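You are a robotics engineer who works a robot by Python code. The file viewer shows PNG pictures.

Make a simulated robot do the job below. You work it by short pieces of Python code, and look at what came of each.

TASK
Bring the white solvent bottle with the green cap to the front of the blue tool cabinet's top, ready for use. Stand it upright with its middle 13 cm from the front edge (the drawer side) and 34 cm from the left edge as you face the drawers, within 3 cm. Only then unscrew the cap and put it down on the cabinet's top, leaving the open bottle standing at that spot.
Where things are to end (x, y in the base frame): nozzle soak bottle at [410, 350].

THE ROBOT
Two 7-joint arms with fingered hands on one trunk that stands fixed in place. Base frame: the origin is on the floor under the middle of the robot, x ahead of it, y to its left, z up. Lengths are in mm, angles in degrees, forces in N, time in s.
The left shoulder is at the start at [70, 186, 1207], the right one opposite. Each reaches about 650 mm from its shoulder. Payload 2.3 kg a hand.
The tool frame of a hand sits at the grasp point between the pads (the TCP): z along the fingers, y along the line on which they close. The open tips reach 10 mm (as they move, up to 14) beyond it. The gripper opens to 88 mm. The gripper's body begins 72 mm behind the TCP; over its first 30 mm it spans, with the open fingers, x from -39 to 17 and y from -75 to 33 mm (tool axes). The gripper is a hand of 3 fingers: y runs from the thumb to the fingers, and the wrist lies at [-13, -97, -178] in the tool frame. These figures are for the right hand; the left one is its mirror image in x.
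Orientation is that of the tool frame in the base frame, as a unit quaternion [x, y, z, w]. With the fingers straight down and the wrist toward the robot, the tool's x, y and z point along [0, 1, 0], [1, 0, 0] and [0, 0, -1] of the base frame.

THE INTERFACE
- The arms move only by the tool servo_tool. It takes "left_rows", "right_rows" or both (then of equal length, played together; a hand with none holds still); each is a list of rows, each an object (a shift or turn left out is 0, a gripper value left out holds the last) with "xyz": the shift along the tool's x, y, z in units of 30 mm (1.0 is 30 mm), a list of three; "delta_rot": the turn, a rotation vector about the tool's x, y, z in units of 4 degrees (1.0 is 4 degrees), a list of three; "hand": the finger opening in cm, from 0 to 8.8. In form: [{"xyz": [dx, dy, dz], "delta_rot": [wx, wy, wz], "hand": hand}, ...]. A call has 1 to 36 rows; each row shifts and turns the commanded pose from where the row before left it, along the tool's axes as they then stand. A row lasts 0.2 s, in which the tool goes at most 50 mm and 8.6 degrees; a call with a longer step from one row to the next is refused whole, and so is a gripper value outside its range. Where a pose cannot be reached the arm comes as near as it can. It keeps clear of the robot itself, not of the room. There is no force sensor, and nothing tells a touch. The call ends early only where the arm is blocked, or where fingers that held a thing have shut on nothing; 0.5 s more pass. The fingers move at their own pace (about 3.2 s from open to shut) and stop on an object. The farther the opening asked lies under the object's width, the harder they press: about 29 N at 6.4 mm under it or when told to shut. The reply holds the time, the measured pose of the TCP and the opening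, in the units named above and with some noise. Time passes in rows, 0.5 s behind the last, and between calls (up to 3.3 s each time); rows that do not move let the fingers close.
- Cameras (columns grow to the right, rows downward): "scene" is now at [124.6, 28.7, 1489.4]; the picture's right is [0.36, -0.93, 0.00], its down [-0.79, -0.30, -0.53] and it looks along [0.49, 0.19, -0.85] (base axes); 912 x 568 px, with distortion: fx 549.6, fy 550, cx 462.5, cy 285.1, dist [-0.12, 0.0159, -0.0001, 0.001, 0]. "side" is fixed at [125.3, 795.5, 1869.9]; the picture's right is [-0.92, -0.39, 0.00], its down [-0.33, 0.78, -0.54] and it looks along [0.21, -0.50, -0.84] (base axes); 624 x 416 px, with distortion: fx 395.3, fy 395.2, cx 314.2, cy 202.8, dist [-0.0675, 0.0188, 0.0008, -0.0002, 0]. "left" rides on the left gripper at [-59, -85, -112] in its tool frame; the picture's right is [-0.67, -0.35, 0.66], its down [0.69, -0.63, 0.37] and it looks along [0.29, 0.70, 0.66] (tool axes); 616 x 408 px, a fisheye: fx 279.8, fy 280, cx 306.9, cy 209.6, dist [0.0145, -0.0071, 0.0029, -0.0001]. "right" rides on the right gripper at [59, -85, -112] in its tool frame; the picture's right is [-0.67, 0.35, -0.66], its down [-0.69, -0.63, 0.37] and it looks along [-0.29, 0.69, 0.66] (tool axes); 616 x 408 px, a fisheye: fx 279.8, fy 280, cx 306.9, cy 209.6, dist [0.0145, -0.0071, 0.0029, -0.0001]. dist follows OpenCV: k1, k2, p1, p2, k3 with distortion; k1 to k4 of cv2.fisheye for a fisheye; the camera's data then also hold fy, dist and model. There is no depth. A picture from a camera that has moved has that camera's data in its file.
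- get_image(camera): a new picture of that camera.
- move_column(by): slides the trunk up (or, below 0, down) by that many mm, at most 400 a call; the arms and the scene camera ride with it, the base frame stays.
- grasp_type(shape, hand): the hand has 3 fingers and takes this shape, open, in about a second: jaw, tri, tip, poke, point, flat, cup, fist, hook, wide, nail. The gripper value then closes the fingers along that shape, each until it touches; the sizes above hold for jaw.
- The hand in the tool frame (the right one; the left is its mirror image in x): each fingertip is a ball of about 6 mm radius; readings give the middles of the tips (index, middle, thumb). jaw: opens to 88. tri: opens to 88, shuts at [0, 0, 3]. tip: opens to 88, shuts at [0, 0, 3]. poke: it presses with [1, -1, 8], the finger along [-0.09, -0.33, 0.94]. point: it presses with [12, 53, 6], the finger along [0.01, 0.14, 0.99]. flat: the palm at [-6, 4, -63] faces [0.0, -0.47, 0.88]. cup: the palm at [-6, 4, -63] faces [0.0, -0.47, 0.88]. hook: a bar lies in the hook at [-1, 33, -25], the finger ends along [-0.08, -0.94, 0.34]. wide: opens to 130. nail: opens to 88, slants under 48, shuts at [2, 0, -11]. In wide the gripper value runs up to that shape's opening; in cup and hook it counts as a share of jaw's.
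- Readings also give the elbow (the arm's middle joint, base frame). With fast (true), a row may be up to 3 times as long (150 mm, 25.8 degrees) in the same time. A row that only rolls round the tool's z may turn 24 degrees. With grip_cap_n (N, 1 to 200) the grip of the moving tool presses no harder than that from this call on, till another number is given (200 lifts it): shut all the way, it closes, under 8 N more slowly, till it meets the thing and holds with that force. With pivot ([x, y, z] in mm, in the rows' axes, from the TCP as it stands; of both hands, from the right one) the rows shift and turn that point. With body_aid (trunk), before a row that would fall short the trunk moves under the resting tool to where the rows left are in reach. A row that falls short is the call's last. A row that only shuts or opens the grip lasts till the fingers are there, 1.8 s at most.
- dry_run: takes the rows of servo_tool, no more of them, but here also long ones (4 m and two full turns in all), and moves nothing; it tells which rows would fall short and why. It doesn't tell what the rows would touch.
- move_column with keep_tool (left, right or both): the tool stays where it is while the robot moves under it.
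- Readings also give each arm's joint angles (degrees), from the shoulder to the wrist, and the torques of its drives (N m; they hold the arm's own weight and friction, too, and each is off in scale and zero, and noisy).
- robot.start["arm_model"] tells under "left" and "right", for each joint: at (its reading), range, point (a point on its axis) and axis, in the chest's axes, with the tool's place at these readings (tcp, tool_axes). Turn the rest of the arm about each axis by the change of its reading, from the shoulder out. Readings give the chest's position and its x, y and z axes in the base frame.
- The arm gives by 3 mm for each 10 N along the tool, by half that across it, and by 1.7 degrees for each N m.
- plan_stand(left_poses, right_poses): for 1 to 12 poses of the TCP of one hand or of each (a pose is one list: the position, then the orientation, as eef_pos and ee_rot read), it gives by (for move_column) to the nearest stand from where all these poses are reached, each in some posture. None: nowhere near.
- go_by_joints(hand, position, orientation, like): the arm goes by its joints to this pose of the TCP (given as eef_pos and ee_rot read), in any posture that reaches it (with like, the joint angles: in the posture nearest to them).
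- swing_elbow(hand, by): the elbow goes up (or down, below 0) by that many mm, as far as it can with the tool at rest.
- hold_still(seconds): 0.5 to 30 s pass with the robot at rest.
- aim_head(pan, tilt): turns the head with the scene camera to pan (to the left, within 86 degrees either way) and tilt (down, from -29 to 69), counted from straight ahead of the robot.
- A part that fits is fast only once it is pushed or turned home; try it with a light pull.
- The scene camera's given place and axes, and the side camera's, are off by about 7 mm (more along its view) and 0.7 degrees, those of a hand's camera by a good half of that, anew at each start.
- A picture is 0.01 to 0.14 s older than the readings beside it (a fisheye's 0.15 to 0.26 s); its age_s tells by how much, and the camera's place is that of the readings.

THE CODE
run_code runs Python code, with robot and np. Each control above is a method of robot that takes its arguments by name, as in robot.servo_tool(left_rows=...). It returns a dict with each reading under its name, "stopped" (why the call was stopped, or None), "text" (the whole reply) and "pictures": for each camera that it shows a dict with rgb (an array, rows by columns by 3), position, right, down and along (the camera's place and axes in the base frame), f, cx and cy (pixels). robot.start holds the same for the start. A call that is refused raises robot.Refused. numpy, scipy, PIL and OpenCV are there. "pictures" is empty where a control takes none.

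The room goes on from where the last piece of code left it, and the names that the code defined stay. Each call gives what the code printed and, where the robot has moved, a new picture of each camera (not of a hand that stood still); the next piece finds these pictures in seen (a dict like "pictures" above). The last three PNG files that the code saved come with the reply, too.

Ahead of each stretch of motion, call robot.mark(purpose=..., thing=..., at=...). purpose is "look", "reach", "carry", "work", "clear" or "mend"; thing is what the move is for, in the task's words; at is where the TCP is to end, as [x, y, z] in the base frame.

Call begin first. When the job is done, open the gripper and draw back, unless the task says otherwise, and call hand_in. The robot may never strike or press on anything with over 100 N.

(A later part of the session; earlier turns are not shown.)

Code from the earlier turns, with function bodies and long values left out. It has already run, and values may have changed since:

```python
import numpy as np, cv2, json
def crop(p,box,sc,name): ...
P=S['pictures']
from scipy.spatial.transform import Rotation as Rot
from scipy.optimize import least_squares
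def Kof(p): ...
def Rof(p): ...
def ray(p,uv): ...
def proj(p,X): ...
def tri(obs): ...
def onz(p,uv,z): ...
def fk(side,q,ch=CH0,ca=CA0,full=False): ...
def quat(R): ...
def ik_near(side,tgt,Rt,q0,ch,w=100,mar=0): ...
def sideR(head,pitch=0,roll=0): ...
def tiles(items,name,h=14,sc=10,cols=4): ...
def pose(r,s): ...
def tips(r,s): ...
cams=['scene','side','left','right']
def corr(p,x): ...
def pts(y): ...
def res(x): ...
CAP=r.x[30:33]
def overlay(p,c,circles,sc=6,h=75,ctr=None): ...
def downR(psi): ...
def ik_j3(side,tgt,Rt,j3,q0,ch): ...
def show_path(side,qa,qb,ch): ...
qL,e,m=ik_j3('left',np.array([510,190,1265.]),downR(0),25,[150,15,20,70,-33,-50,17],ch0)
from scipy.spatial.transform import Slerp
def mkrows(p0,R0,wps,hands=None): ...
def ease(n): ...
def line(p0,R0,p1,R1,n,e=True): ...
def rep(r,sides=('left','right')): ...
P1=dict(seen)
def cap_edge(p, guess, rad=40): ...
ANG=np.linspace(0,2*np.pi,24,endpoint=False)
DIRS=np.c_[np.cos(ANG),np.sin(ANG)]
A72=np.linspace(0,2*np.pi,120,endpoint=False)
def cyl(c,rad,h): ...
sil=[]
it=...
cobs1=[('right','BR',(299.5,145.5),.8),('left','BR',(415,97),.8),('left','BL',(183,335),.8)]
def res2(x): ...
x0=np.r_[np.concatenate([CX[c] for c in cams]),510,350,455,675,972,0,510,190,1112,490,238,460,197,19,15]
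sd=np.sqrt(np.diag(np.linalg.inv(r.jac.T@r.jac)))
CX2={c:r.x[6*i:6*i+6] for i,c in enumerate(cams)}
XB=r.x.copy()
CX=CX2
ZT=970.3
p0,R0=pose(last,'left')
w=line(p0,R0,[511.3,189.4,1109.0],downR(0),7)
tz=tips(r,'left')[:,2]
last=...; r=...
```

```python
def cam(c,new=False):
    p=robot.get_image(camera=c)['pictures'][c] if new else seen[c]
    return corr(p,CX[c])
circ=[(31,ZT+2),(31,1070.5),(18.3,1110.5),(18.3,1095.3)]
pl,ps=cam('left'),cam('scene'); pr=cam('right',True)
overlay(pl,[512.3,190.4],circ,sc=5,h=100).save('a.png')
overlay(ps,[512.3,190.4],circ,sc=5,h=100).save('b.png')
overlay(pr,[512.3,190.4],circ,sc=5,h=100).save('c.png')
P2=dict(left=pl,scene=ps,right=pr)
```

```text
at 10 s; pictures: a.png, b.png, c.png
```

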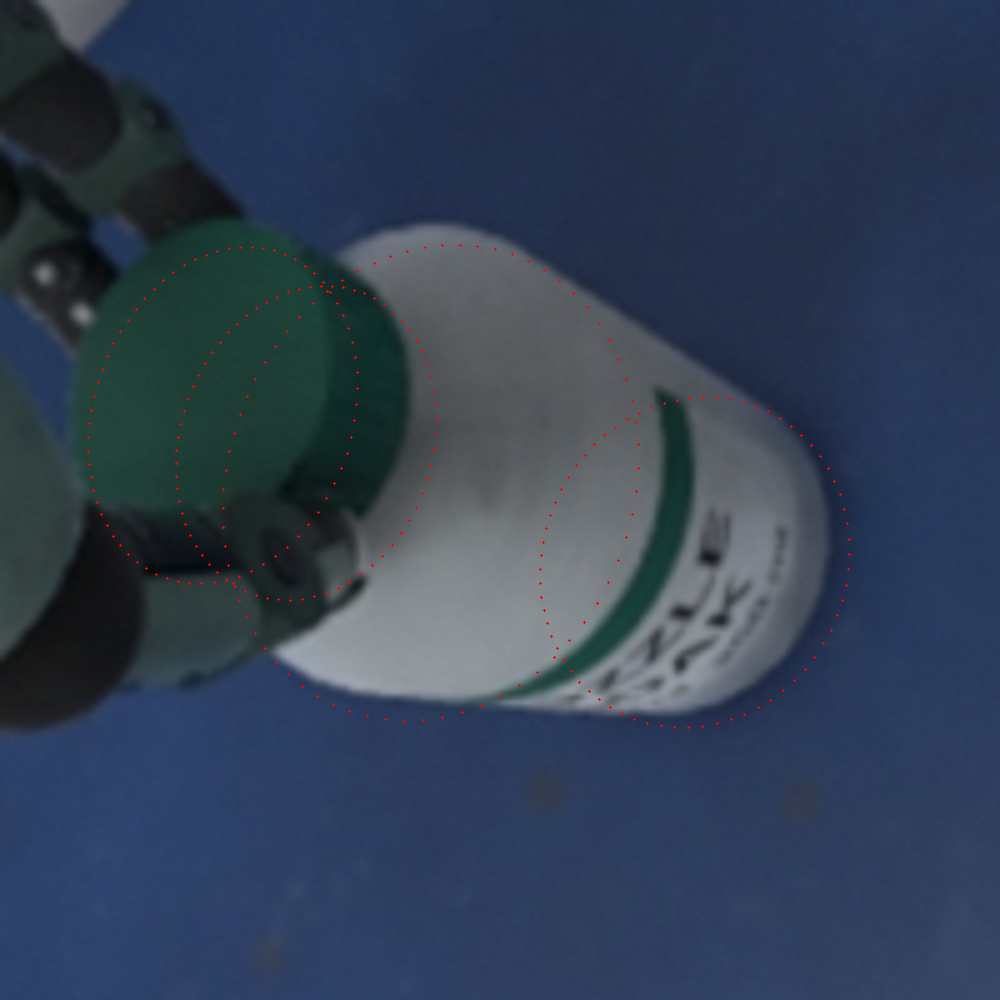

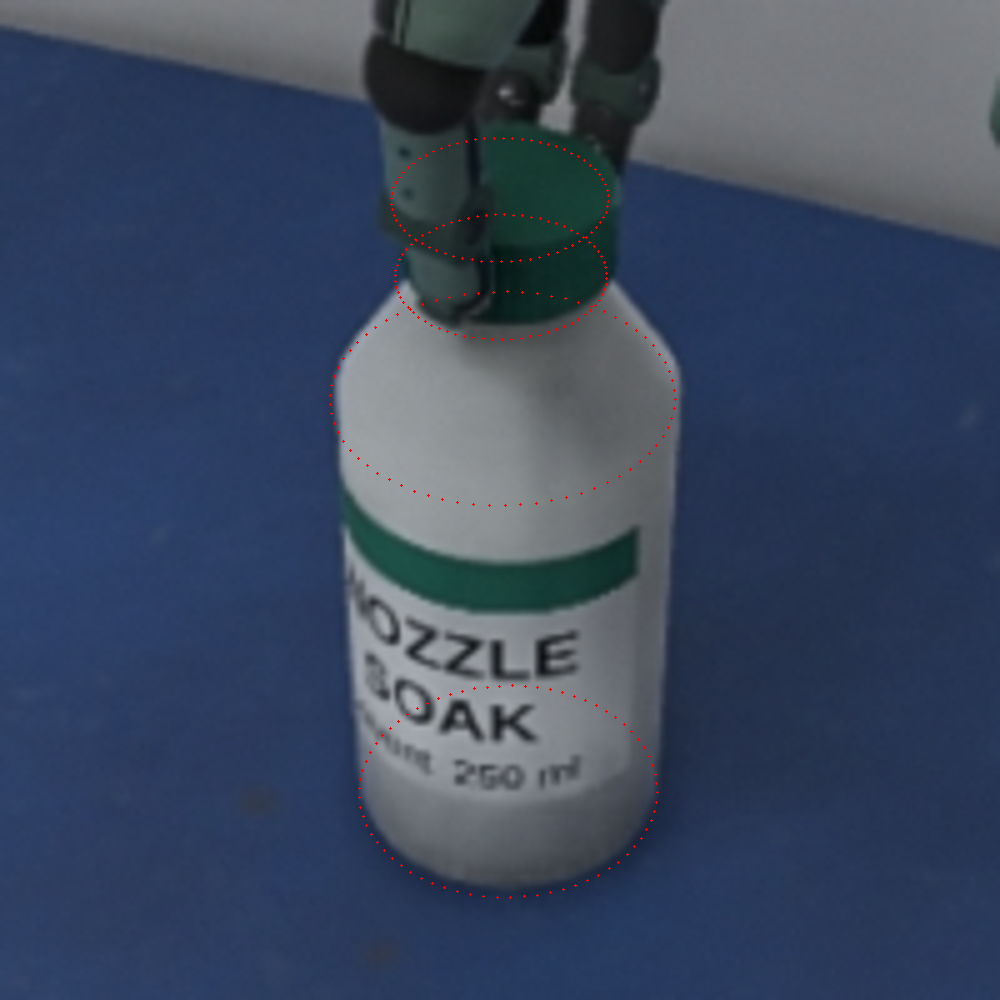

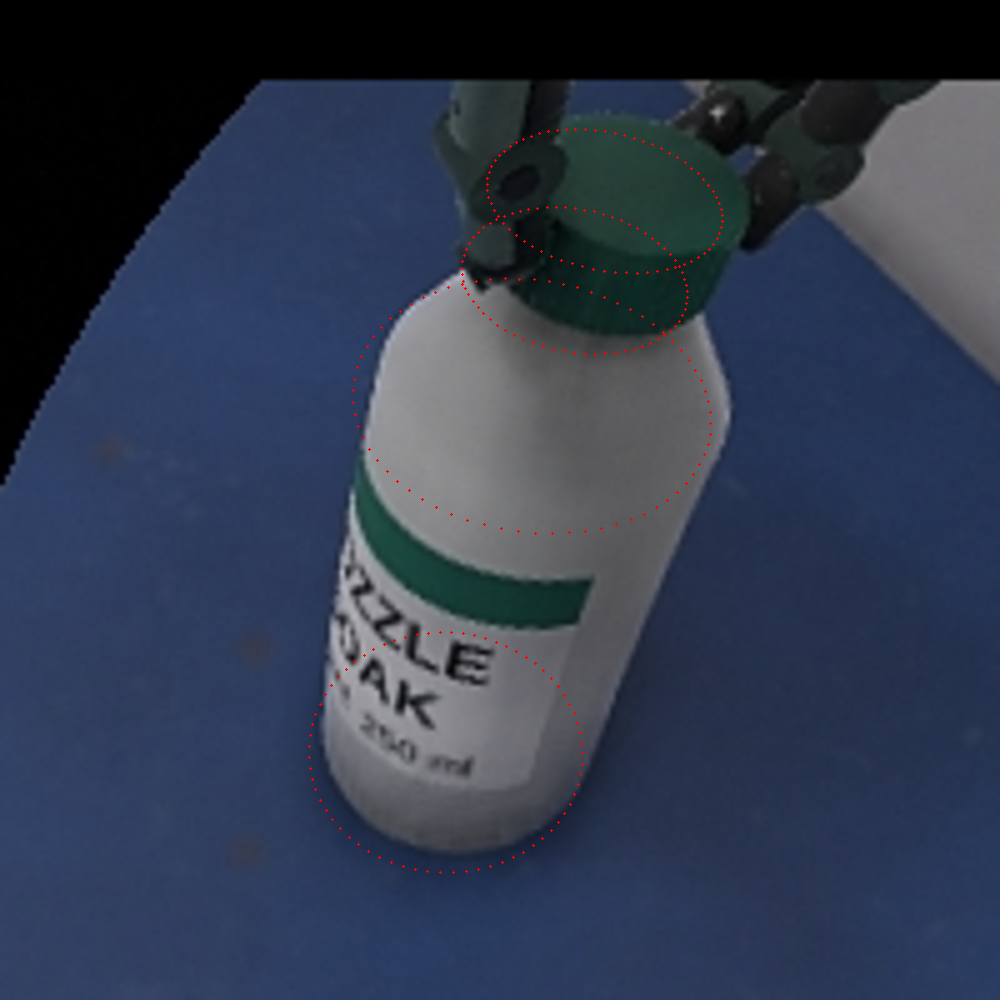

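```python
def smooth_path(pts_,n,rad=15):
    # polyline with rounded corners, resampled with easing
    pts_=[np.array(p,float) for p in pts_]; out=[pts_[0]]
    for a,b,c in zip(pts_,pts_[1:],pts_[2:]):
        ra=min(rad,np.linalg.norm(b-a)*.5);rc=min(rad*2,np.linalg.norm(c-b)*.5); ra=min(rad*2,np.linalg.norm(b-a)*.5)
        s=b+(a-b)/np.linalg.norm(a-b)*ra;e=b+(c-b)/np.linalg.norm(c-b)*rc
        out+=[(1-t)**2*s+2*t*(1-t)*b+t*t*e for t in np.linspace(0,1,10)]
    out.append(pts_[-1]);out=np.array(out);L=np.r_[0,np.cumsum(np.linalg.norm(np.diff(out,axis=0),axis=1))]
    t=np.arange(1,n+1)/n; s=(3*t*t-2*t**3)*L[-1]
    return np.c_[[np.interp(s,L,out[:,k]) for k in range(3)]].T, s/L[-1]
p0,R0=pose(last,'left'); T=np.array([402.4,330.4,1106.5])
pp,_=smooth_path([p0,p0+[0,0,26],T+[0,0,27],T],17)
rows=mkrows(p0,R0,[(p,R0) for p in pp],[2.0]+[None]*16)
d=robot.dry_run(left_rows=rows); print(d['text'])
if 'short' not in d['text'] or 'no row' in d['text'] or 'none' in d['text'].lower():
    robot.mark(purpose='carry',thing='white solvent bottle with the green cap',at=[402,330,1107])
    r=robot.servo_tool(left_rows=rows); rep(r); last=r
```

```text
every row is in reach
left fingertips at the last pose, as now bent (base frame): [[424.0, 324.0, 1103.0], [424.0, 341.0, 1103.0], [382.0, 332.0, 1104.0]]
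t 13.6 stopped None chest [2.9, 3.2, 1097.9]
left [ 400.5  329.4 1107.7] y [100.    0.3   0.4] z [   0.4   -0.1 -100. ] w 24.9 
   q [167.1, 65.2, 39.5, 93.6, -75.0, -76.2, 19.4] tq [1.98, -4.62, 1.77, -0.5, 0.25, 0.11, -0.05] el [112.8, 385.5, 1198.9] 
   tips [[-5.8, 22.1, 3.6], [9.6, 20.1, 3.2], [-1.1, -20.4, 2.2]]
right [ 454.6    2.1 1118. ] y [100.   -0.   -0.1] z [  -0.1   -0.1 -100. ] w 87.6 
   q [157.0, -11.5, 31.0, 70.2, -26.3, -54.4, 41.9] tq [4.02, 2.48, 0.19, -2.17, -0.22, 0.26, 0.05] el [174.0, -130.8, 1294.8] 
   tips [[5.5, 49.4, 1.9], [-8.5, 50.3, 2.8], [0.1, -50.8, 0.9]]
at 14 s; pictures: scene, left, side
```

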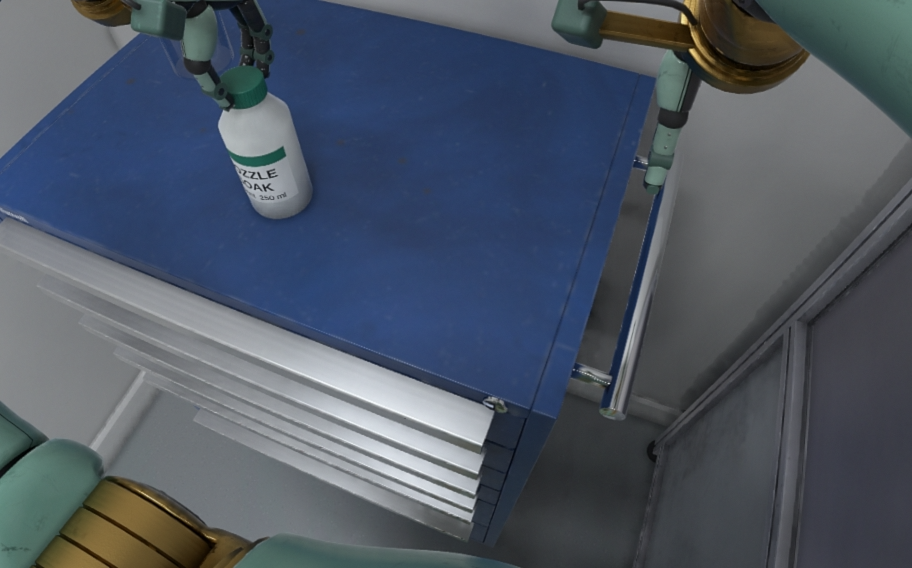

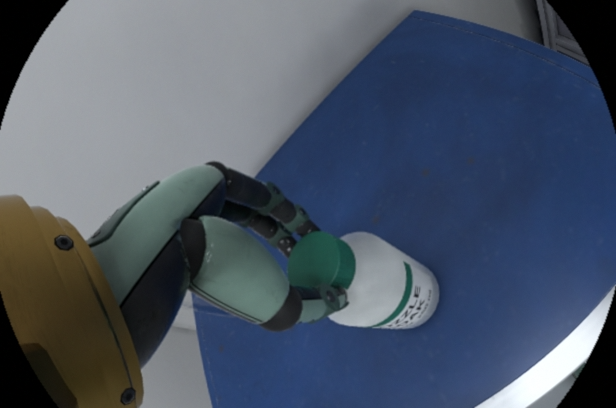

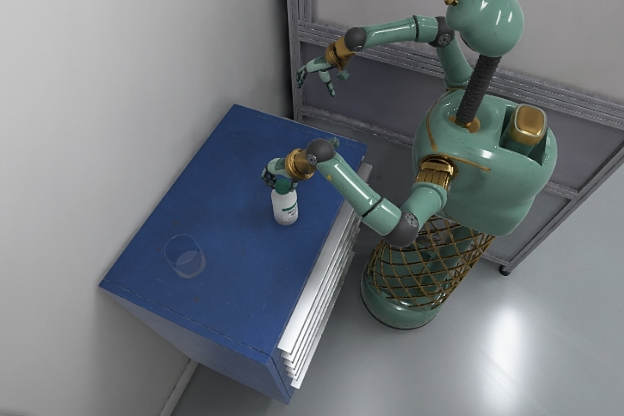

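```python
def white_sup(p,c):
    u=proj(p,[c[0],c[1],ZT+60])[0]; sc=3; rad=170; u0,v0=max(int(u[0])-rad,0),max(int(u[1])-rad,0)
    a=p['rgb'][v0:int(u[1])+rad,u0:int(u[0])+rad].astype(np.float32); a=cv2.resize(a,None,fx=sc,fy=sc,interpolation=cv2.INTER_CUBIC)
    return a,u0,v0,sc
from scipy.ndimage import map_coordinates, gaussian_filter
def body_edges(p,c,t=(0,0),zs=np.arange(8,96,6),rad=31):
    # find the bottle's two side edges (red channel step) near the prediction
    img=gaussian_filter(p['rgb'][...,0].astype(float),0.6); out=[]
    for h in zs:
        C=np.array([c[0]+t[0]*h/140,c[1]+t[1]*h/140,ZT+h]); v=(p['position']-C)[:2]; D=np.linalg.norm(v); a0=np.arctan2(v[1],v[0]); da=np.arccos(rad/D)
        for sg in(-1,1):
            n=np.array([np.cos(a0+sg*da),np.sin(a0+sg*da),0]); s=np.linspace(-7,7,57)
            uv=proj(p,C+np.outer(rad+s,n)); f=map_coordinates(img,[uv[:,1],uv[:,0]],order=1)
            o=p['rgb'][int(np.clip(uv[-1,1],0,img.shape[0]-1)),int(np.clip(uv[-1,0],0,img.shape[1]-1))].astype(float)
            g=-np.gradient(f); k=g.argmax()
            if o[2]>1.5*o[0] and f[max(k-8,0)]-f[min(k+8,56)]>25 and 2<k<54:
                ww=np.clip(g-g[k]*.5,0,None)*(abs(np.arange(57)-k)<8); out.append(((uv*ww[:,None]).sum(0)/ww.sum(),h))
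    return out
def fit_body(ps_,c,tilt=True):
    x=np.array([c[0],c[1],0,0,31.])
    for it in range(2):
        rays=[ray(p,uv) for p in ps_ for uv,h in body_edges(p,x[:2],x[2:4])]
        def f(x):
            B=np.array([x[0],x[1],ZT]);a=np.array([x[2],x[3],140.]);r=[]
            for o,d in rays:
                n=np.cross(d,a);n/=np.linalg.norm(n);r.append(abs((o-B)@n)-x[4])
            return np.r_[r,x[2:4]*(.05 if tilt else 50),(x[4]-31.2)*2]
        r=least_squares(f,x,loss='cauchy',f_scale=.5);x=r.x
    return x,len(rays),np.median(abs(r.fun))
print('start',fit_body([corr(P1[c],CX[c]) for c in cams],[512,190]))
print('gripped',fit_body(list(P2.values()),[514,190]))
pl,ps,pd=cam('left'),cam('scene'),cam('side')
print('now',fit_body([pl,ps,pd],[402,330]),fit_body([ps,pd],[402,330],False),fit_body([pl],[402,330],False))
p0,R0=pose(last,'right')
for h in (95,98,101):
    zz=np.array([np.cos(np.radians(h)),np.sin(np.radians(h)),0]); B=np.array([402.5,330,1050])
    w=line(p0,R0,B-90*zz,sideR(h,8),20,False)+[(B-d*zz,sideR(h,8)) for d in (60,30,16,14,12,10,8,6,4,2,0)]
    r=robot.dry_run(right_rows=mkrows(p0,R0,w)); print(h,r['text'][:130])
x,_,_=fit_body([pl,ps,pd],[402,330],False)
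overlay(pl,x,circ,sc=5,h=100).save('a.png');overlay(ps,x,circ,sc=5,h=100).save('b.png')
```

```text
start (array([511.7, 190.5,   0.5,  -0.2,  31. ]), 115, np.float64(0.25545503332861585))
gripped (array([516.8, 192.2,   1.2,  -1. ,  31.2]), 88, np.float64(0.14822529571377174))
now (array([402.7, 329.9,   0.4,   0. ,  31.1]), 89, np.float64(0.22082491061236986)) (array([402.7, 330.1,   0. ,  -0. ,  31.2]), 59, np.float64(0.2051067497106871)) (array([404.7, 330.5,   0. ,   0. ,  31.2]), 30, np.float64(0.0630802148711247))
95 right hand would fall short: row 31 (row 31: joint 2 at its end (1 is at the shoulder); short by 4.0 mm and 0.0 degrees; no clear 
98 right hand would fall short: row 31 (row 31: joint 2 at its end (1 is at the shoulder); short by 3.0 mm and 0.0 degrees; no clear 
101 right hand would fall short: row 28, 30 (row 28: joint 2 at its end (1 is at the shoulder); short by 4.0 mm and 0.0 degrees; no cl
at 14 s; pictures: scene, side, a.png, b.png
```

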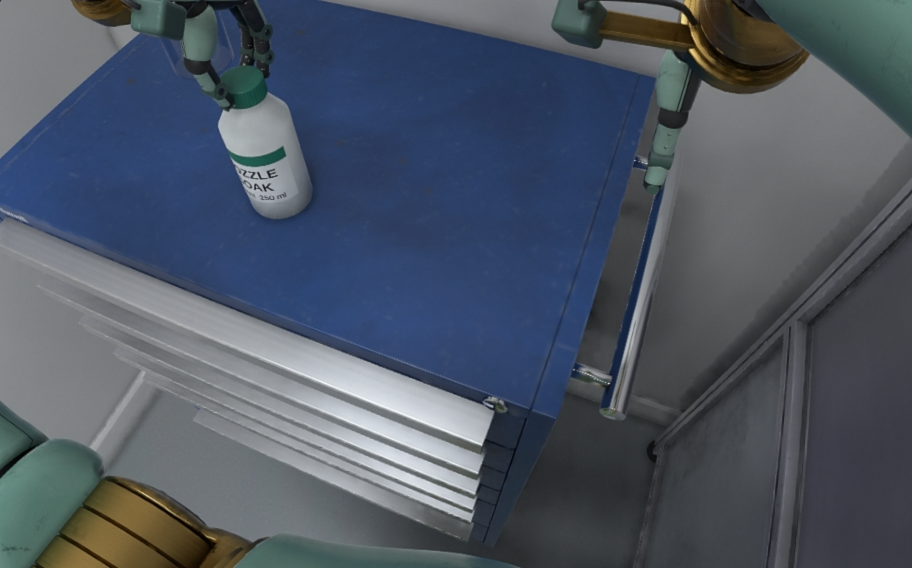

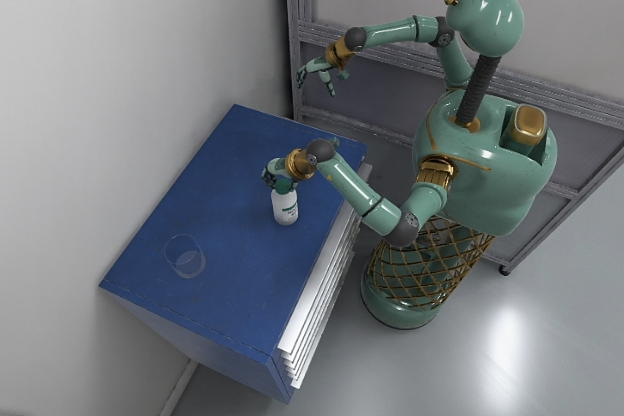

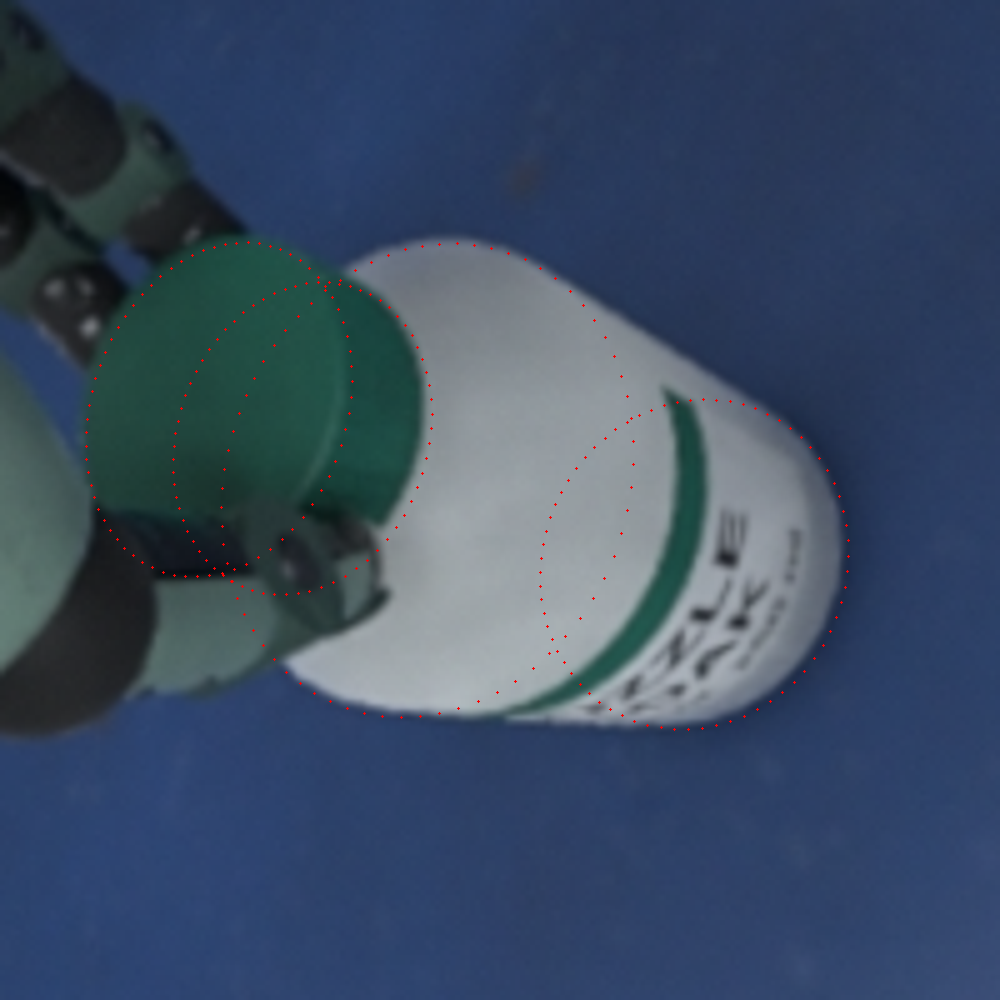

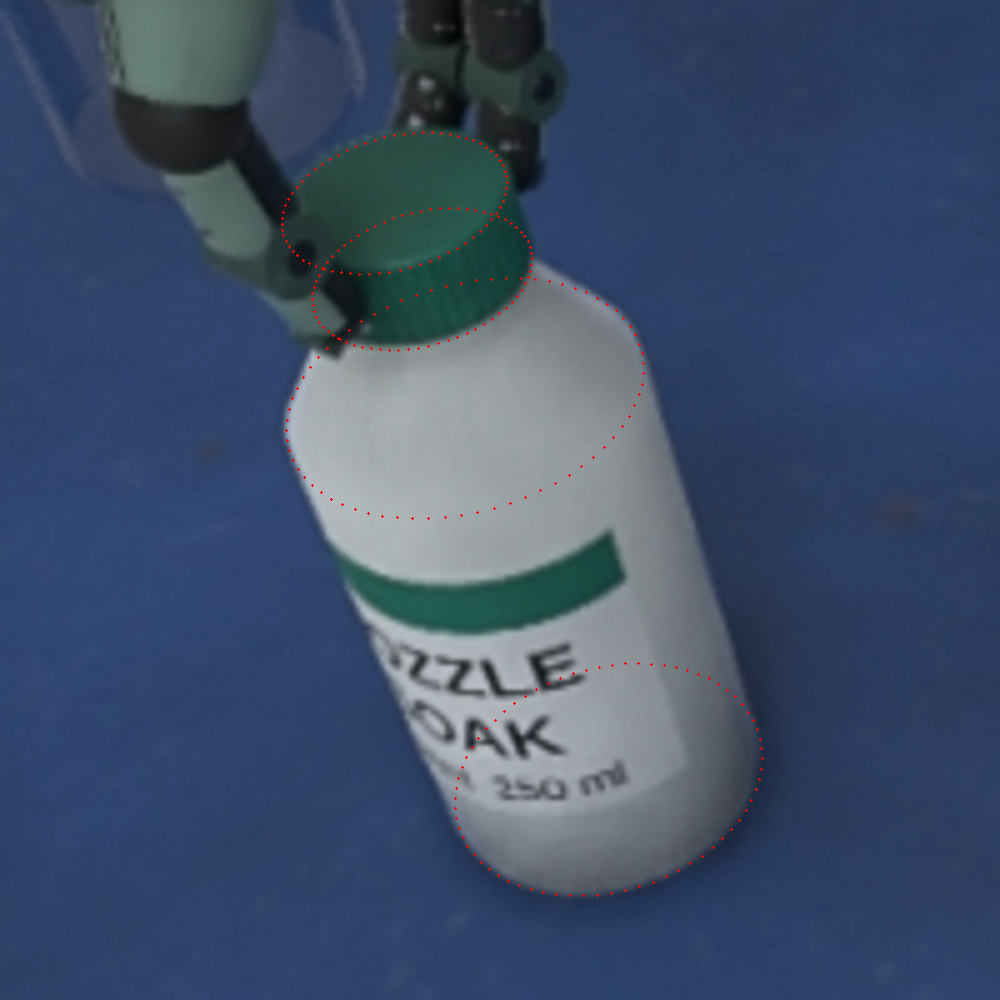

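```python
def chest_eff(r,side):
    c=np.array(r['chest position']); return c+np.array(r[side+'_eef_pos'])-fk(side,r[side+'_joint angles'],c)[0]
chR=chest_eff(last,'right'); print(chR)
H=98; zz=np.array([np.cos(np.radians(H)),np.sin(np.radians(H)),0]); RR=sideR(H,8)
B=np.array([404,333,1050.]); PRE=B-88*zz+[0,0,14]
qR,e,m=ik_j3('right',PRE,RR,82,[90,0,82,85,0,20,0],chR); print(PRE,qR,e,m)
qa=np.array(last['right_joint angles'])
hp=np.array([[5,55,6],[-9,56,6],[0,-56,6],[0,62,-40],[59,-85,-112]])
for t in np.linspace(0,1,11):
    p,R,pp=fk('right',qa*(1-t)+qR*t,chR,full=True); X=p+hp@R.T
    print(p,'low',round(X[:,2].min()),'to bottle',round(np.linalg.norm(X[:,:2]-B[:2],axis=1).min()-31),'cam',X[-1],'wrist',pp[5],'elbow',pp[3])
CO=np.array([0.6,1.8,0])
def yaw_of(R): return np.degrees(np.arctan2(R[1,1],R[0,1]))
def capw(C,psi,z): R=downR(psi); return (np.array([C[0],C[1],z])-R@CO,R)
p0,R0=pose(last,'left')
w=[(p0+[.7,1.5,0],R0),(p0+[1.4,3,-.8],R0),(p0+[1.4,3,-.8],R0)]+[capw(B,-60*t,1106.7) for t in ease(6)]
rowsL=mkrows(p0,R0,w,[None,None,5.6]+[None]*6)
print(robot.dry_run(left_rows=rowsL)['text']); print(rowsL[5])
```

```text
[   8.7    5.1 1097.4]
[ 416.2  245.9 1064. ] [92.3 -2.6 82.  82.1  1.7 23.5 -0.2] 4.0722330147780016e-13 20.41276932464026
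[ 454.6    2.1 1118. ] low 1112 to bottle 243 cam [ 369.5   61.  1230. ] wrist [ 357.4  -10.8 1295.6] elbow [ 178.8 -125.7 1293.6]
[ 447.9   49.8 1083.1] low 1073 to bottle 225 cam [ 363.1   80.2 1206.1] wrist [ 368.     0.6 1263. ] elbow [ 199.5 -127.4 1281.6]
[ 434.5   95.2 1057.4] low 1045 to bottle 198 cam [ 354.6   96.4 1187.3] wrist [ 373.9   11.3 1231.9] elbow [ 218.8 -129.3 1267.5]
[ 417.9  136.8 1041.6] low 1029 to bottle 146 cam [ 345.7  109.6 1173.1] wrist [ 375.9   21.3 1203. ] elbow [ 236.4 -131.3 1251.5]
[ 401.5  173.1 1035.1] low 1024 to bottle 102 cam [ 337.7  120.  1163. ] wrist [ 374.7   30.3 1176.7] elbow [ 252.2 -133.5 1233.7]
[ 388.4  203.2 1036.5] low 1027 to bottle 68 cam [ 331.5  127.8 1156.2] wrist [ 371.3   38.2 1153.4] elbow [ 266.  -135.8 1214.5]
[ 380.8  226.3 1043.4] low 1036 to bottle 44 cam [ 328.   133.1 1151.8] wrist [ 366.3   44.9 1132.9] elbow [ 277.7 -138.3 1193.9]
[ 380.1  242.1 1052.6] low 1045 to bottle 32 cam [ 327.6  136.1 1148.8] wrist [ 360.5   50.1 1115.3] elbow [ 287.2 -140.9 1172.3]
[ 386.5  250.3 1061. ] low 1054 to bottle 33 cam [ 330.6  136.9 1146.2] wrist [ 354.7   53.8 1100.3] elbow [ 294.3 -143.7 1149.8]
[ 399.1  251.4 1065.6] low 1059 to bottle 45 cam [ 336.9  135.7 1143. ] wrist [ 349.4   55.9 1087.5] elbow [ 299.1 -146.7 1126.7]
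[ 416.2  245.9 1064. ] low 1054 to bottle 67 cam [ 346.4  132.3 1138. ] wrist [ 344.9   56.3 1076.2] elbow [ 301.4 -149.8 1103.2]
every row is in reach
left fingertips at the last pose, as now bent (base frame): [[410.0, 313.0, 1101.0], [423.0, 323.0, 1102.0], [393.0, 353.0, 1102.0]]
{'xyz': [0.014709304764096424, -0.003023872809601463, 0.0], 'delta_rot': [0.0, 0.0, 3.4090909090909074]}
at 14 s; pictures: scene, side
```

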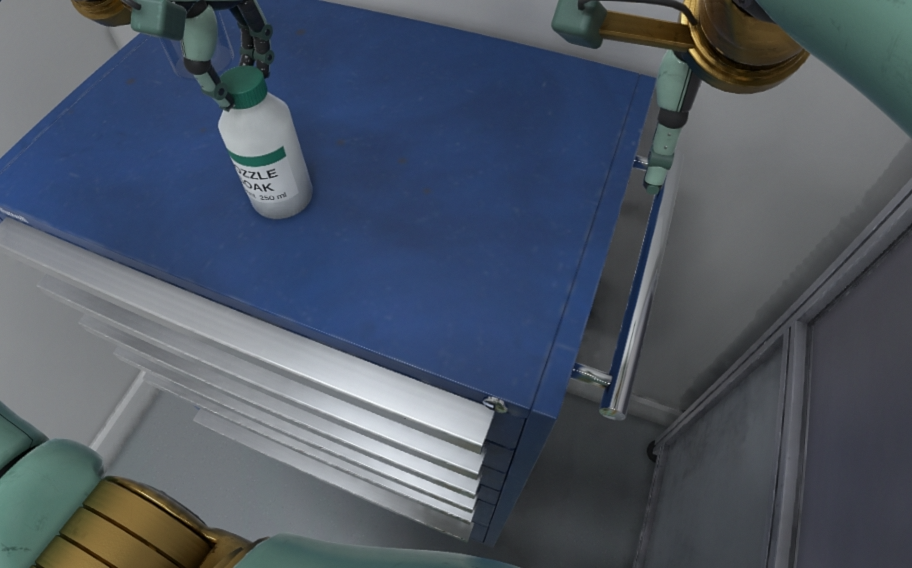

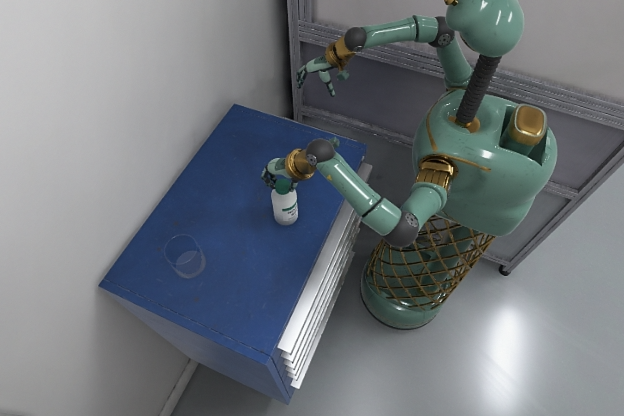

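```python
robot.mark(purpose='carry',thing='white solvent bottle with the green cap',at=[402,332,1107])
r=robot.servo_tool(left_rows=rowsL[:2]+[{'hand':5.6}]); rep(r,['left']); last=r
PRE=B-95*zz+[0,0,14]
qR,e,m=ik_j3('right',PRE,RR,82,qR,chR)
robot.mark(purpose='reach',thing='white solvent bottle',at=[405,326,1050])
r=robot.go_by_joints(hand='right',position=[float(v) for v in PRE],orientation=quat(RR),like=[float(v) for v in qR]); rep(r); last=r
```

```text
t 15.8 stopped None chest [4.4, 3.8, 1099.7]
left [ 402.3  333.5 1106.1] y [100.    0.    0.4] z [   0.4   -0.1 -100. ] w 55.1 
   q [164.0, 67.1, 43.8, 93.6, -77.2, -77.8, 19.4] tq [3.03, -4.97, 2.82, -1.01, 0.04, 0.41, 0.0] el [113.7, 390.7, 1195.8] 
   tips [[-6.0, 33.8, 4.1], [9.7, 34.4, 2.8], [-0.6, -34.9, 2.1]]
t 18.0 stopped None chest [5.0, 3.3, 1097.9]
left [ 401.9  333.1 1105.6] y [100.    0.    0.4] z [   0.4   -0.1 -100. ] w 55.1 
   q [164.1, 66.9, 43.9, 93.3, -76.9, -78.1, 19.4] tq [2.98, -5.09, 2.51, -0.84, 0.0, 0.47, 0.08] el [111.6, 390.9, 1192.1] 
   tips [[-6.0, 33.8, 4.1], [9.7, 34.4, 2.8], [-0.6, -34.9, 2.1]]
right [ 419.6  239.9 1062.7] y [99. 14.  0.] z [-13.9  98.  -14. ] w 87.7 
   q [93.0, -1.2, 81.4, 83.2, 0.5, 23.0, 1.5] tq [5.86, 0.26, 3.87, 0.27, -0.29, 0.04, 0.08] el [300.2, -158.3, 1107.3] 
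   tips [[5.5, 49.4, 1.9], [-8.5, 50.3, 2.8], [0.1, -50.8, 0.9]]
at 18 s; pictures: scene, right, left, side
```

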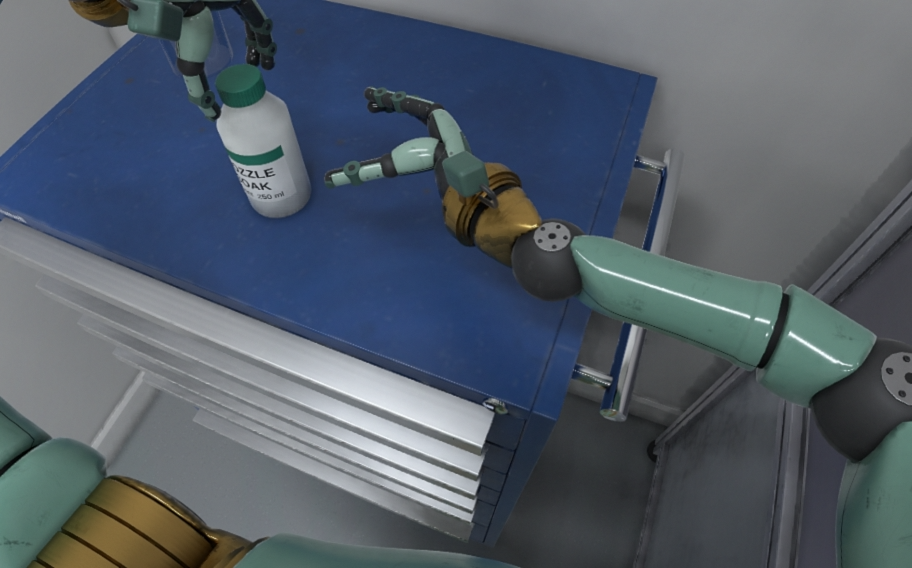

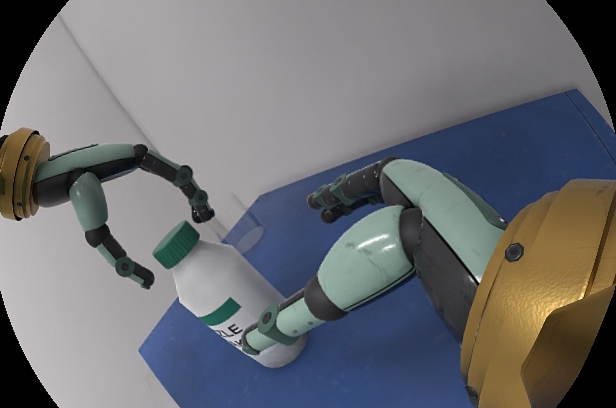

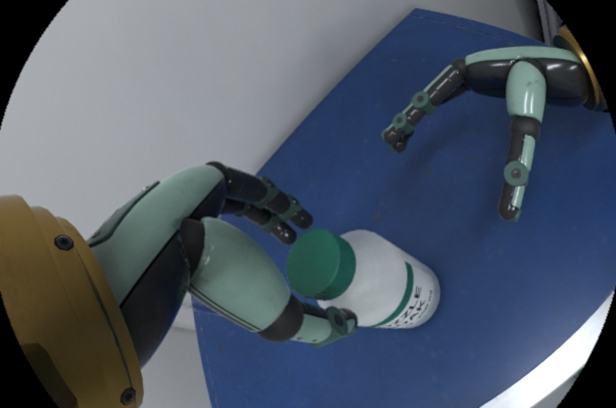

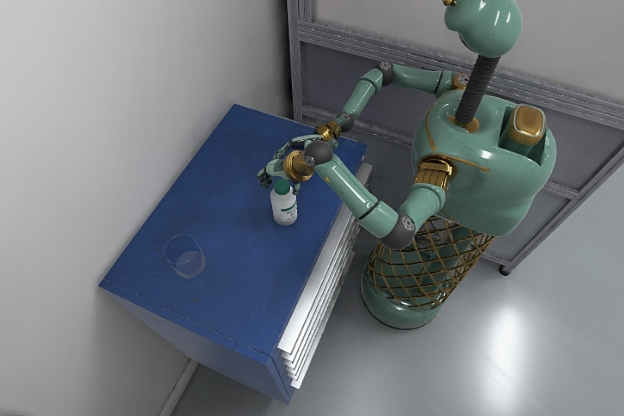

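```python
P3={c:cam(c) for c in cams}
print(fit_body(list(P3.values()),[404,333]), fit_body(list(P3.values()),[404,333],False), fit_body([P3['right'],P3['scene']],[404,333],False), fit_body([P3['left'],P3['right']],[404,333],False))
def fit_cap(ps_,g,free=False):
    sups=[(cap_edge(p,np.array(g)-[0,0,6],55)@DIRS.T).max(0)+.125 for p in ps_]
    def f(x): return np.concatenate([(proj(p,cyl(x,18.0,15.3))@DIRS.T).max(0)-s for p,s in zip(ps_,sups)])
    r=least_squares(f,np.array(g,float),loss='cauchy',f_scale=.7); return r.x,np.median(abs(r.fun))
print(fit_cap([P3[c] for c in('scene','left','right')],[404,333,1110]),fit_cap([P3[c] for c in('left','right')],[404,333,1110]))
Bc=fit_body(list(P3.values()),[404,333],False)[0][:2]
pL,RL=pose(last,'left'); pR,R_R=pose(last,'right')
B=np.r_[Bc,1050]
for d in (9,7,5,3,1):
    wR=line(pR,R_R,B-d*zz,RR,10)
    print(d,robot.dry_run(right_rows=mkrows(pR,R_R,wR))['text'])
wL=[capw(Bc,-62*t,1106.7) for t in ease(10)]+[capw(Bc,-62+170*t,1106.7) for t in ease(24)]
wR=line(pR,R_R,B-8*zz,RR,10); wR+=[wR[-1]]*24
print(robot.dry_run(left_rows=mkrows(pL,RL,wL),right_rows=mkrows(pR,R_R,wR))['text'])
overlay(P3['right'],Bc,circ,sc=5,h=100).save('a.png')
```

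```text
(array([404.3, 332.2,   0.3,  -0.2,  31. ]), 112, np.float64(0.45625940625900085)) (array([404.5, 332.2,   0. ,  -0. ,  31. ]), 112, np.float64(0.5197921192806092)) (array([406.8, 334.5,   0. ,  -0. ,  31.3]), 53, np.float64(0.10480468035463986)) (array([406.6, 334.2,   0. ,  -0. ,  31.4]), 51, np.float64(0.12339079833964739))
(array([ 405.9,  333.2, 1109.8]), np.float64(0.6259697992150279)) (array([ 405.4,  333.2, 1110.3]), np.float64(0.5688584692941703))
9 right hand would fall short: row 10 (row 10: joint 2 at its end (1 is at the shoulder); short by 4.0 mm and 0.0 degrees; no clear posture reaches the last pose from here; with body_aid the robot looks for a place from which the rows are in reach)
right fingertips at the last pose, as now bent (base frame): [[452.0, 332.0, 1056.0], [453.0, 331.0, 1042.0], [354.0, 317.0, 1051.0]]
7 right hand would fall short: row 10 (row 10: joint 2 at its end (1 is at the shoulder); short by 6.0 mm and 0.0 degrees; no clear posture reaches the last pose from here; with body_aid the robot looks for a place from which the rows are in reach)
right fingertips at the last pose, as now bent (base frame): [[451.0, 334.0, 1056.0], [452.0, 333.0, 1042.0], [353.0, 318.0, 1051.0]]
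5 right hand would fall short: row 9, 10 (row 9: joint 2 at its end (1 is at the shoulder); short by 3.0 mm and 0.0 degrees; no clear posture reaches the last pose from here; with body_aid the robot looks for a place from which the rows are in reach)
right fingertips at the last pose, as now bent (base frame): [[451.0, 336.0, 1056.0], [452.0, 335.0, 1042.0], [353.0, 320.0, 1051.0]]
3 right hand would fall short: row 9, 10 (row 9: joint 2 at its end (1 is at the shoulder); short by 6.0 mm and 0.0 degrees; no clear posture reaches the last pose from here; with body_aid the robot looks for a place from which the rows are in reach)
right fingertips at the last pose, as now bent (base frame): [[451.0, 338.0, 1056.0], [452.0, 337.0, 1042.0], [353.0, 322.0, 1051.0]]
1 right hand would fall short: row 9, 10 (row 9: joint 2 at its end (1 is at the shoulder); short by 8.0 mm and 0.0 degrees; no clear posture reaches the last pose from here; with body_aid the robot looks for a place from which the rows are in reach)
right fingertips at the last pose, as now bent (base frame): [[450.0, 339.0, 1056.0], [452.0, 339.0, 1042.0], [353.0, 324.0, 1051.0]]
right hand would fall short: row 10 (row 10: joint 2 at its end (1 is at the shoulder); short by 5.0 mm and 0.0 degrees; no clear posture reaches the last pose from here; with body_aid the robot looks for a place from which the rows are in reach)
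left fingertips at the last pose, as now bent (base frame): [[402.0, 366.0, 1102.0], [387.0, 361.0, 1103.0], [417.0, 298.0, 1104.0]]
right fingertips at the last pose, as now bent (base frame): [[451.0, 333.0, 1056.0], [453.0, 332.0, 1042.0], [354.0, 317.0, 1051.0]]
at 18 s; pictures: scene, side, a.png
```

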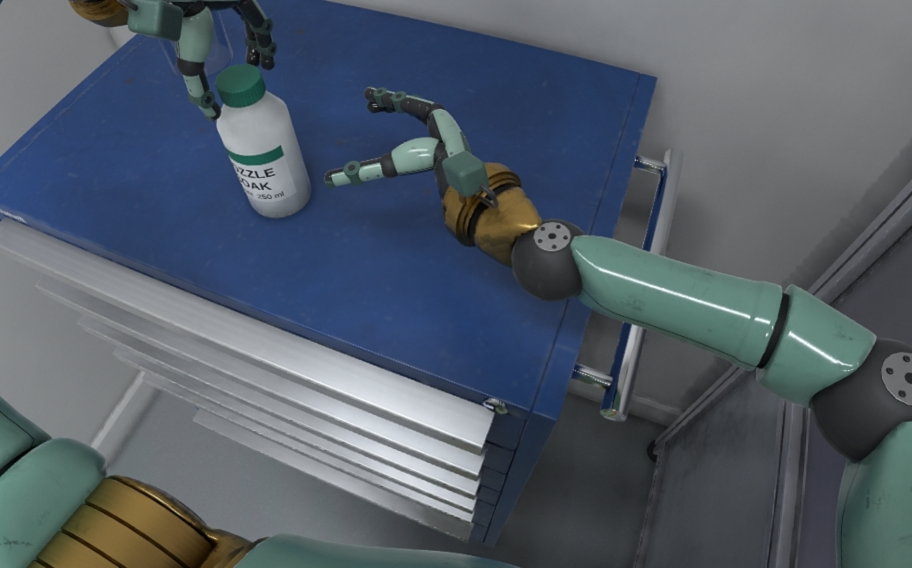

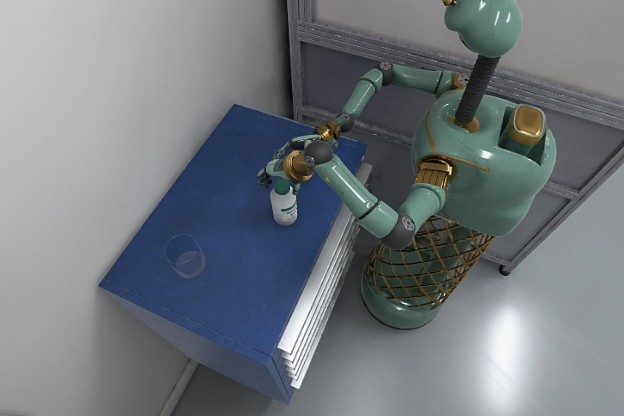

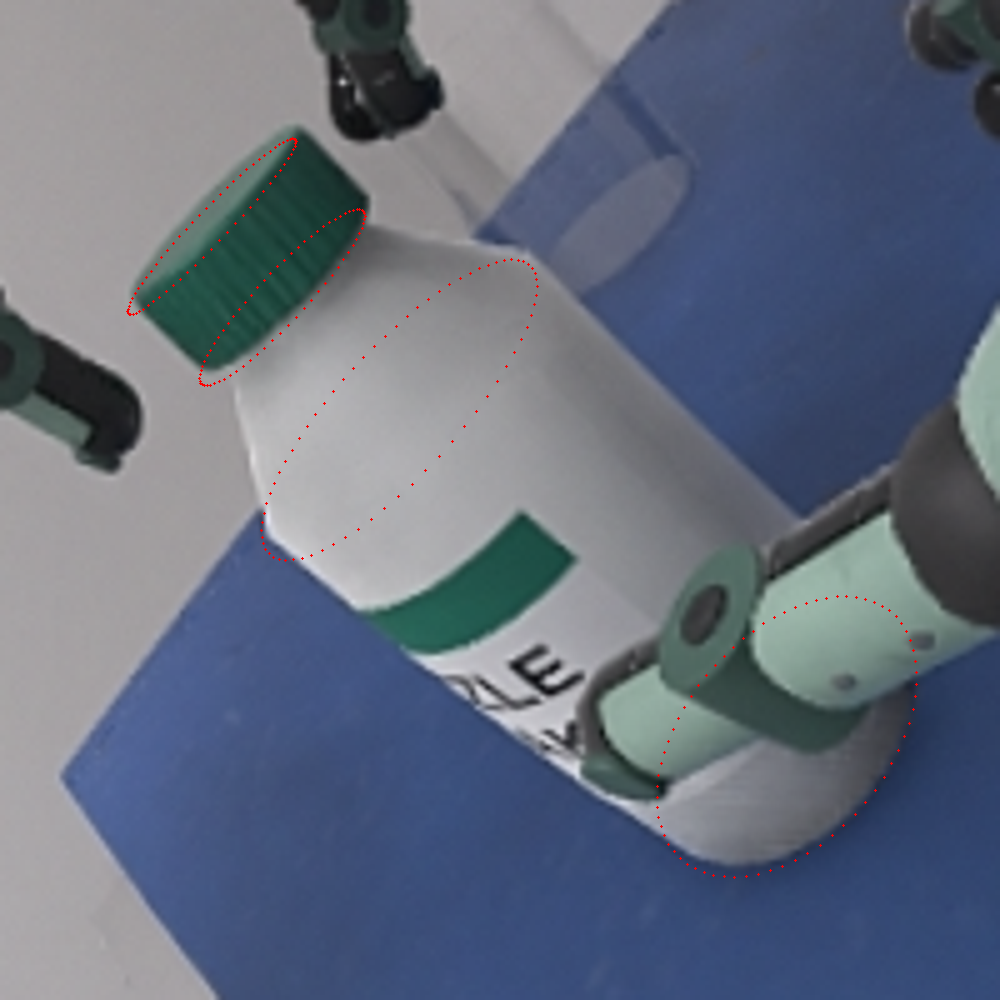

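```python
import re
Bc=np.array([405.0,333.0])
def test(h,pitch,z,roll=0,ds=(20,18,16,14,12,10,8,6,4,2,0,-2)):
    z_=np.array([np.cos(np.radians(h)),np.sin(np.radians(h)),0]); Bz=np.r_[Bc,z]; R=sideR(h,pitch,roll)
    w=line(pR,R_R,Bz-25*z_,R,6,False)+[(Bz-d*z_,R) for d in ds]
    t=robot.dry_run(right_rows=mkrows(pR,R_R,w))['text']
    m=re.search(r'\(row (\d+): (.*?);? short by ([\d.]+)',t)
    return (ds[int(m.group(1))-7]+float(m.group(3))/.89,m.group(2)[:20]) if m else t[:60]
for h in (92,95,98,101):
    print(h,[(pt,z,test(h,pt,z)) for pt,z in((8,1050),(4,1055),(12,1055))])
chR=chest_eff(last,'right'); print(chR)
for h in (92,95,98,101):
    z_=np.array([np.cos(np.radians(h)),np.sin(np.radians(h)),0])
    print(h,[ik_j3('right',np.r_[Bc,1053]-10*z_,sideR(h,8),j3,qR,chR)[0][1].round(1) for j3 in(70,80,90,100)])
```

```text
92 [(8, 1050, (17.370786516853933, 'joint 2 at its end (')), (4, 1055, 'every row is in reach\nright fingertips at the last pose, as '), (12, 1055, 'every row is in reach\nright fingertips at the last pose, as ')]
95 [(8, 1050, 'every row is in reach\nright fingertips at the last pose, as '), (4, 1055, (8.49438202247191, 'joint 2 at its end (')), (12, 1055, 'every row is in reach\nright fingertips at the last pose, as ')]
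98 [(8, 1050, (12.49438202247191, 'joint 2 at its end (')), (4, 1055, (12.49438202247191, 'joint 2 at its end (')), (12, 1055, (15.370786516853933, 'joint 2 at its end ('))]
101 [(8, 1050, (14.49438202247191, 'joint 2 at its end (')), (4, 1055, (14.49438202247191, 'joint 2 at its end (')), (12, 1055, (15.370786516853933, 'joint 2 at its end ('))]
[  10.     5.2 1094.8]
92 [np.float64(-27.3), np.float64(-25.4), np.float64(-24.8), np.float64(-25.4)]
95 [np.float64(-26.5), np.float64(-24.7), np.float64(-24.1), np.float64(-24.7)]
98 [np.float64(-25.9), np.float64(-24.3), np.float64(-23.7), np.float64(-24.3)]
101 [np.float64(-25.8), np.float64(-24.2), np.float64(-23.7), np.float64(-24.2)]
at 18 s; pictures: scene, side
```

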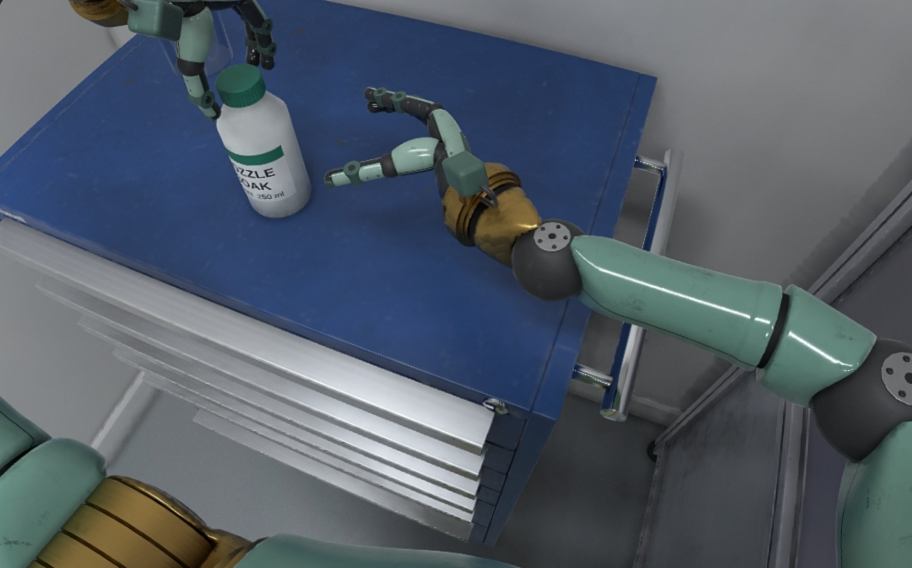

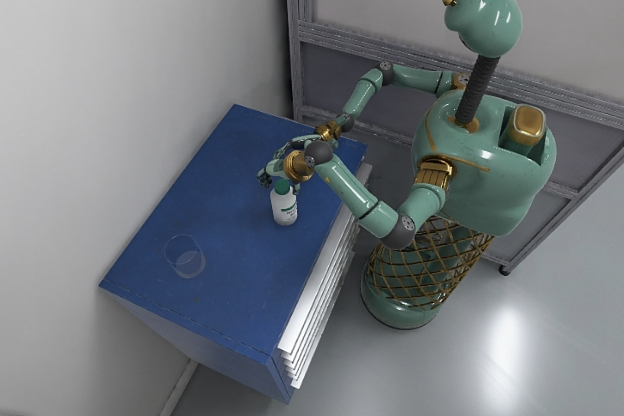

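```python
H=100; zz=np.array([np.cos(np.radians(H)),np.sin(np.radians(H)),0]); RR=sideR(H,8)
B2=np.array([404.5,329.6,1054.]); TR=B2-8.5*zz-RR[:,1]*0.5
print(TR,ik_j3('right',TR,RR,88,qR,chR))
n=10
wL=[capw(Bc,-62*t,1106.3) for t in ease(n)]
t=np.arange(1,n+1)/n; s=3*t*t-2*t**3; sl=Slerp([0,1],Rot.from_matrix([R_R,RR]))
wR=[(pR*(1-k)+TR*k,sl(min(k,1)).as_matrix()) for k in s]
robot.mark(purpose='reach',thing='white solvent bottle and its green cap',at=[float(round(v)) for v in TR])
r=robot.servo_tool(left_rows=mkrows(pL,RL,wL),right_rows=mkrows(pR,R_R,wR,[None]*7+[8.4,8.0,7.8])); rep(r); last=r
```

```text
[ 405.5  321.1 1054. ] (array([ 85.3, -22.8,  88. ,  55.6,  10.6,  16.2, -17.7]), np.float64(1.6933920046854501e-12), np.float64(0.16999128139448416))
t 21.2 stopped None chest [6.0, 4.3, 1097.6]
left [ 405.1  334.8 1104.5] y [ 47.  -88.3  -0.1] z [  -0.4   -0.1 -100. ] w 55.1 
   q [135.5, 54.4, 61.3, 46.8, -42.5, -99.9, -62.7] tq [4.77, -3.41, 1.89, -0.55, 0.4, 0.13, 0.01] el [181.7, 359.9, 1197.6] 
   tips [[-5.1, 34.0, 3.2], [9.7, 34.4, 2.8], [-0.6, -34.9, 2.1]]
right [ 403.1  321.3 1055. ] y [98.6 17.  -0.3] z [-16.8  97.7 -13.4] w 78.8 
   q [83.9, -22.3, 90.0, 57.2, 10.6, 17.7, -20.1] tq [4.97, 0.15, 3.42, 0.97, -0.29, -0.05, 0.08] el [273.1, -81.9, 1074.9] 
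   tips [[5.8, 45.6, 3.6], [-9.2, 45.7, 3.5], [0.0, -46.1, 3.6]]
at 21 s; pictures: scene, right, left, side
```

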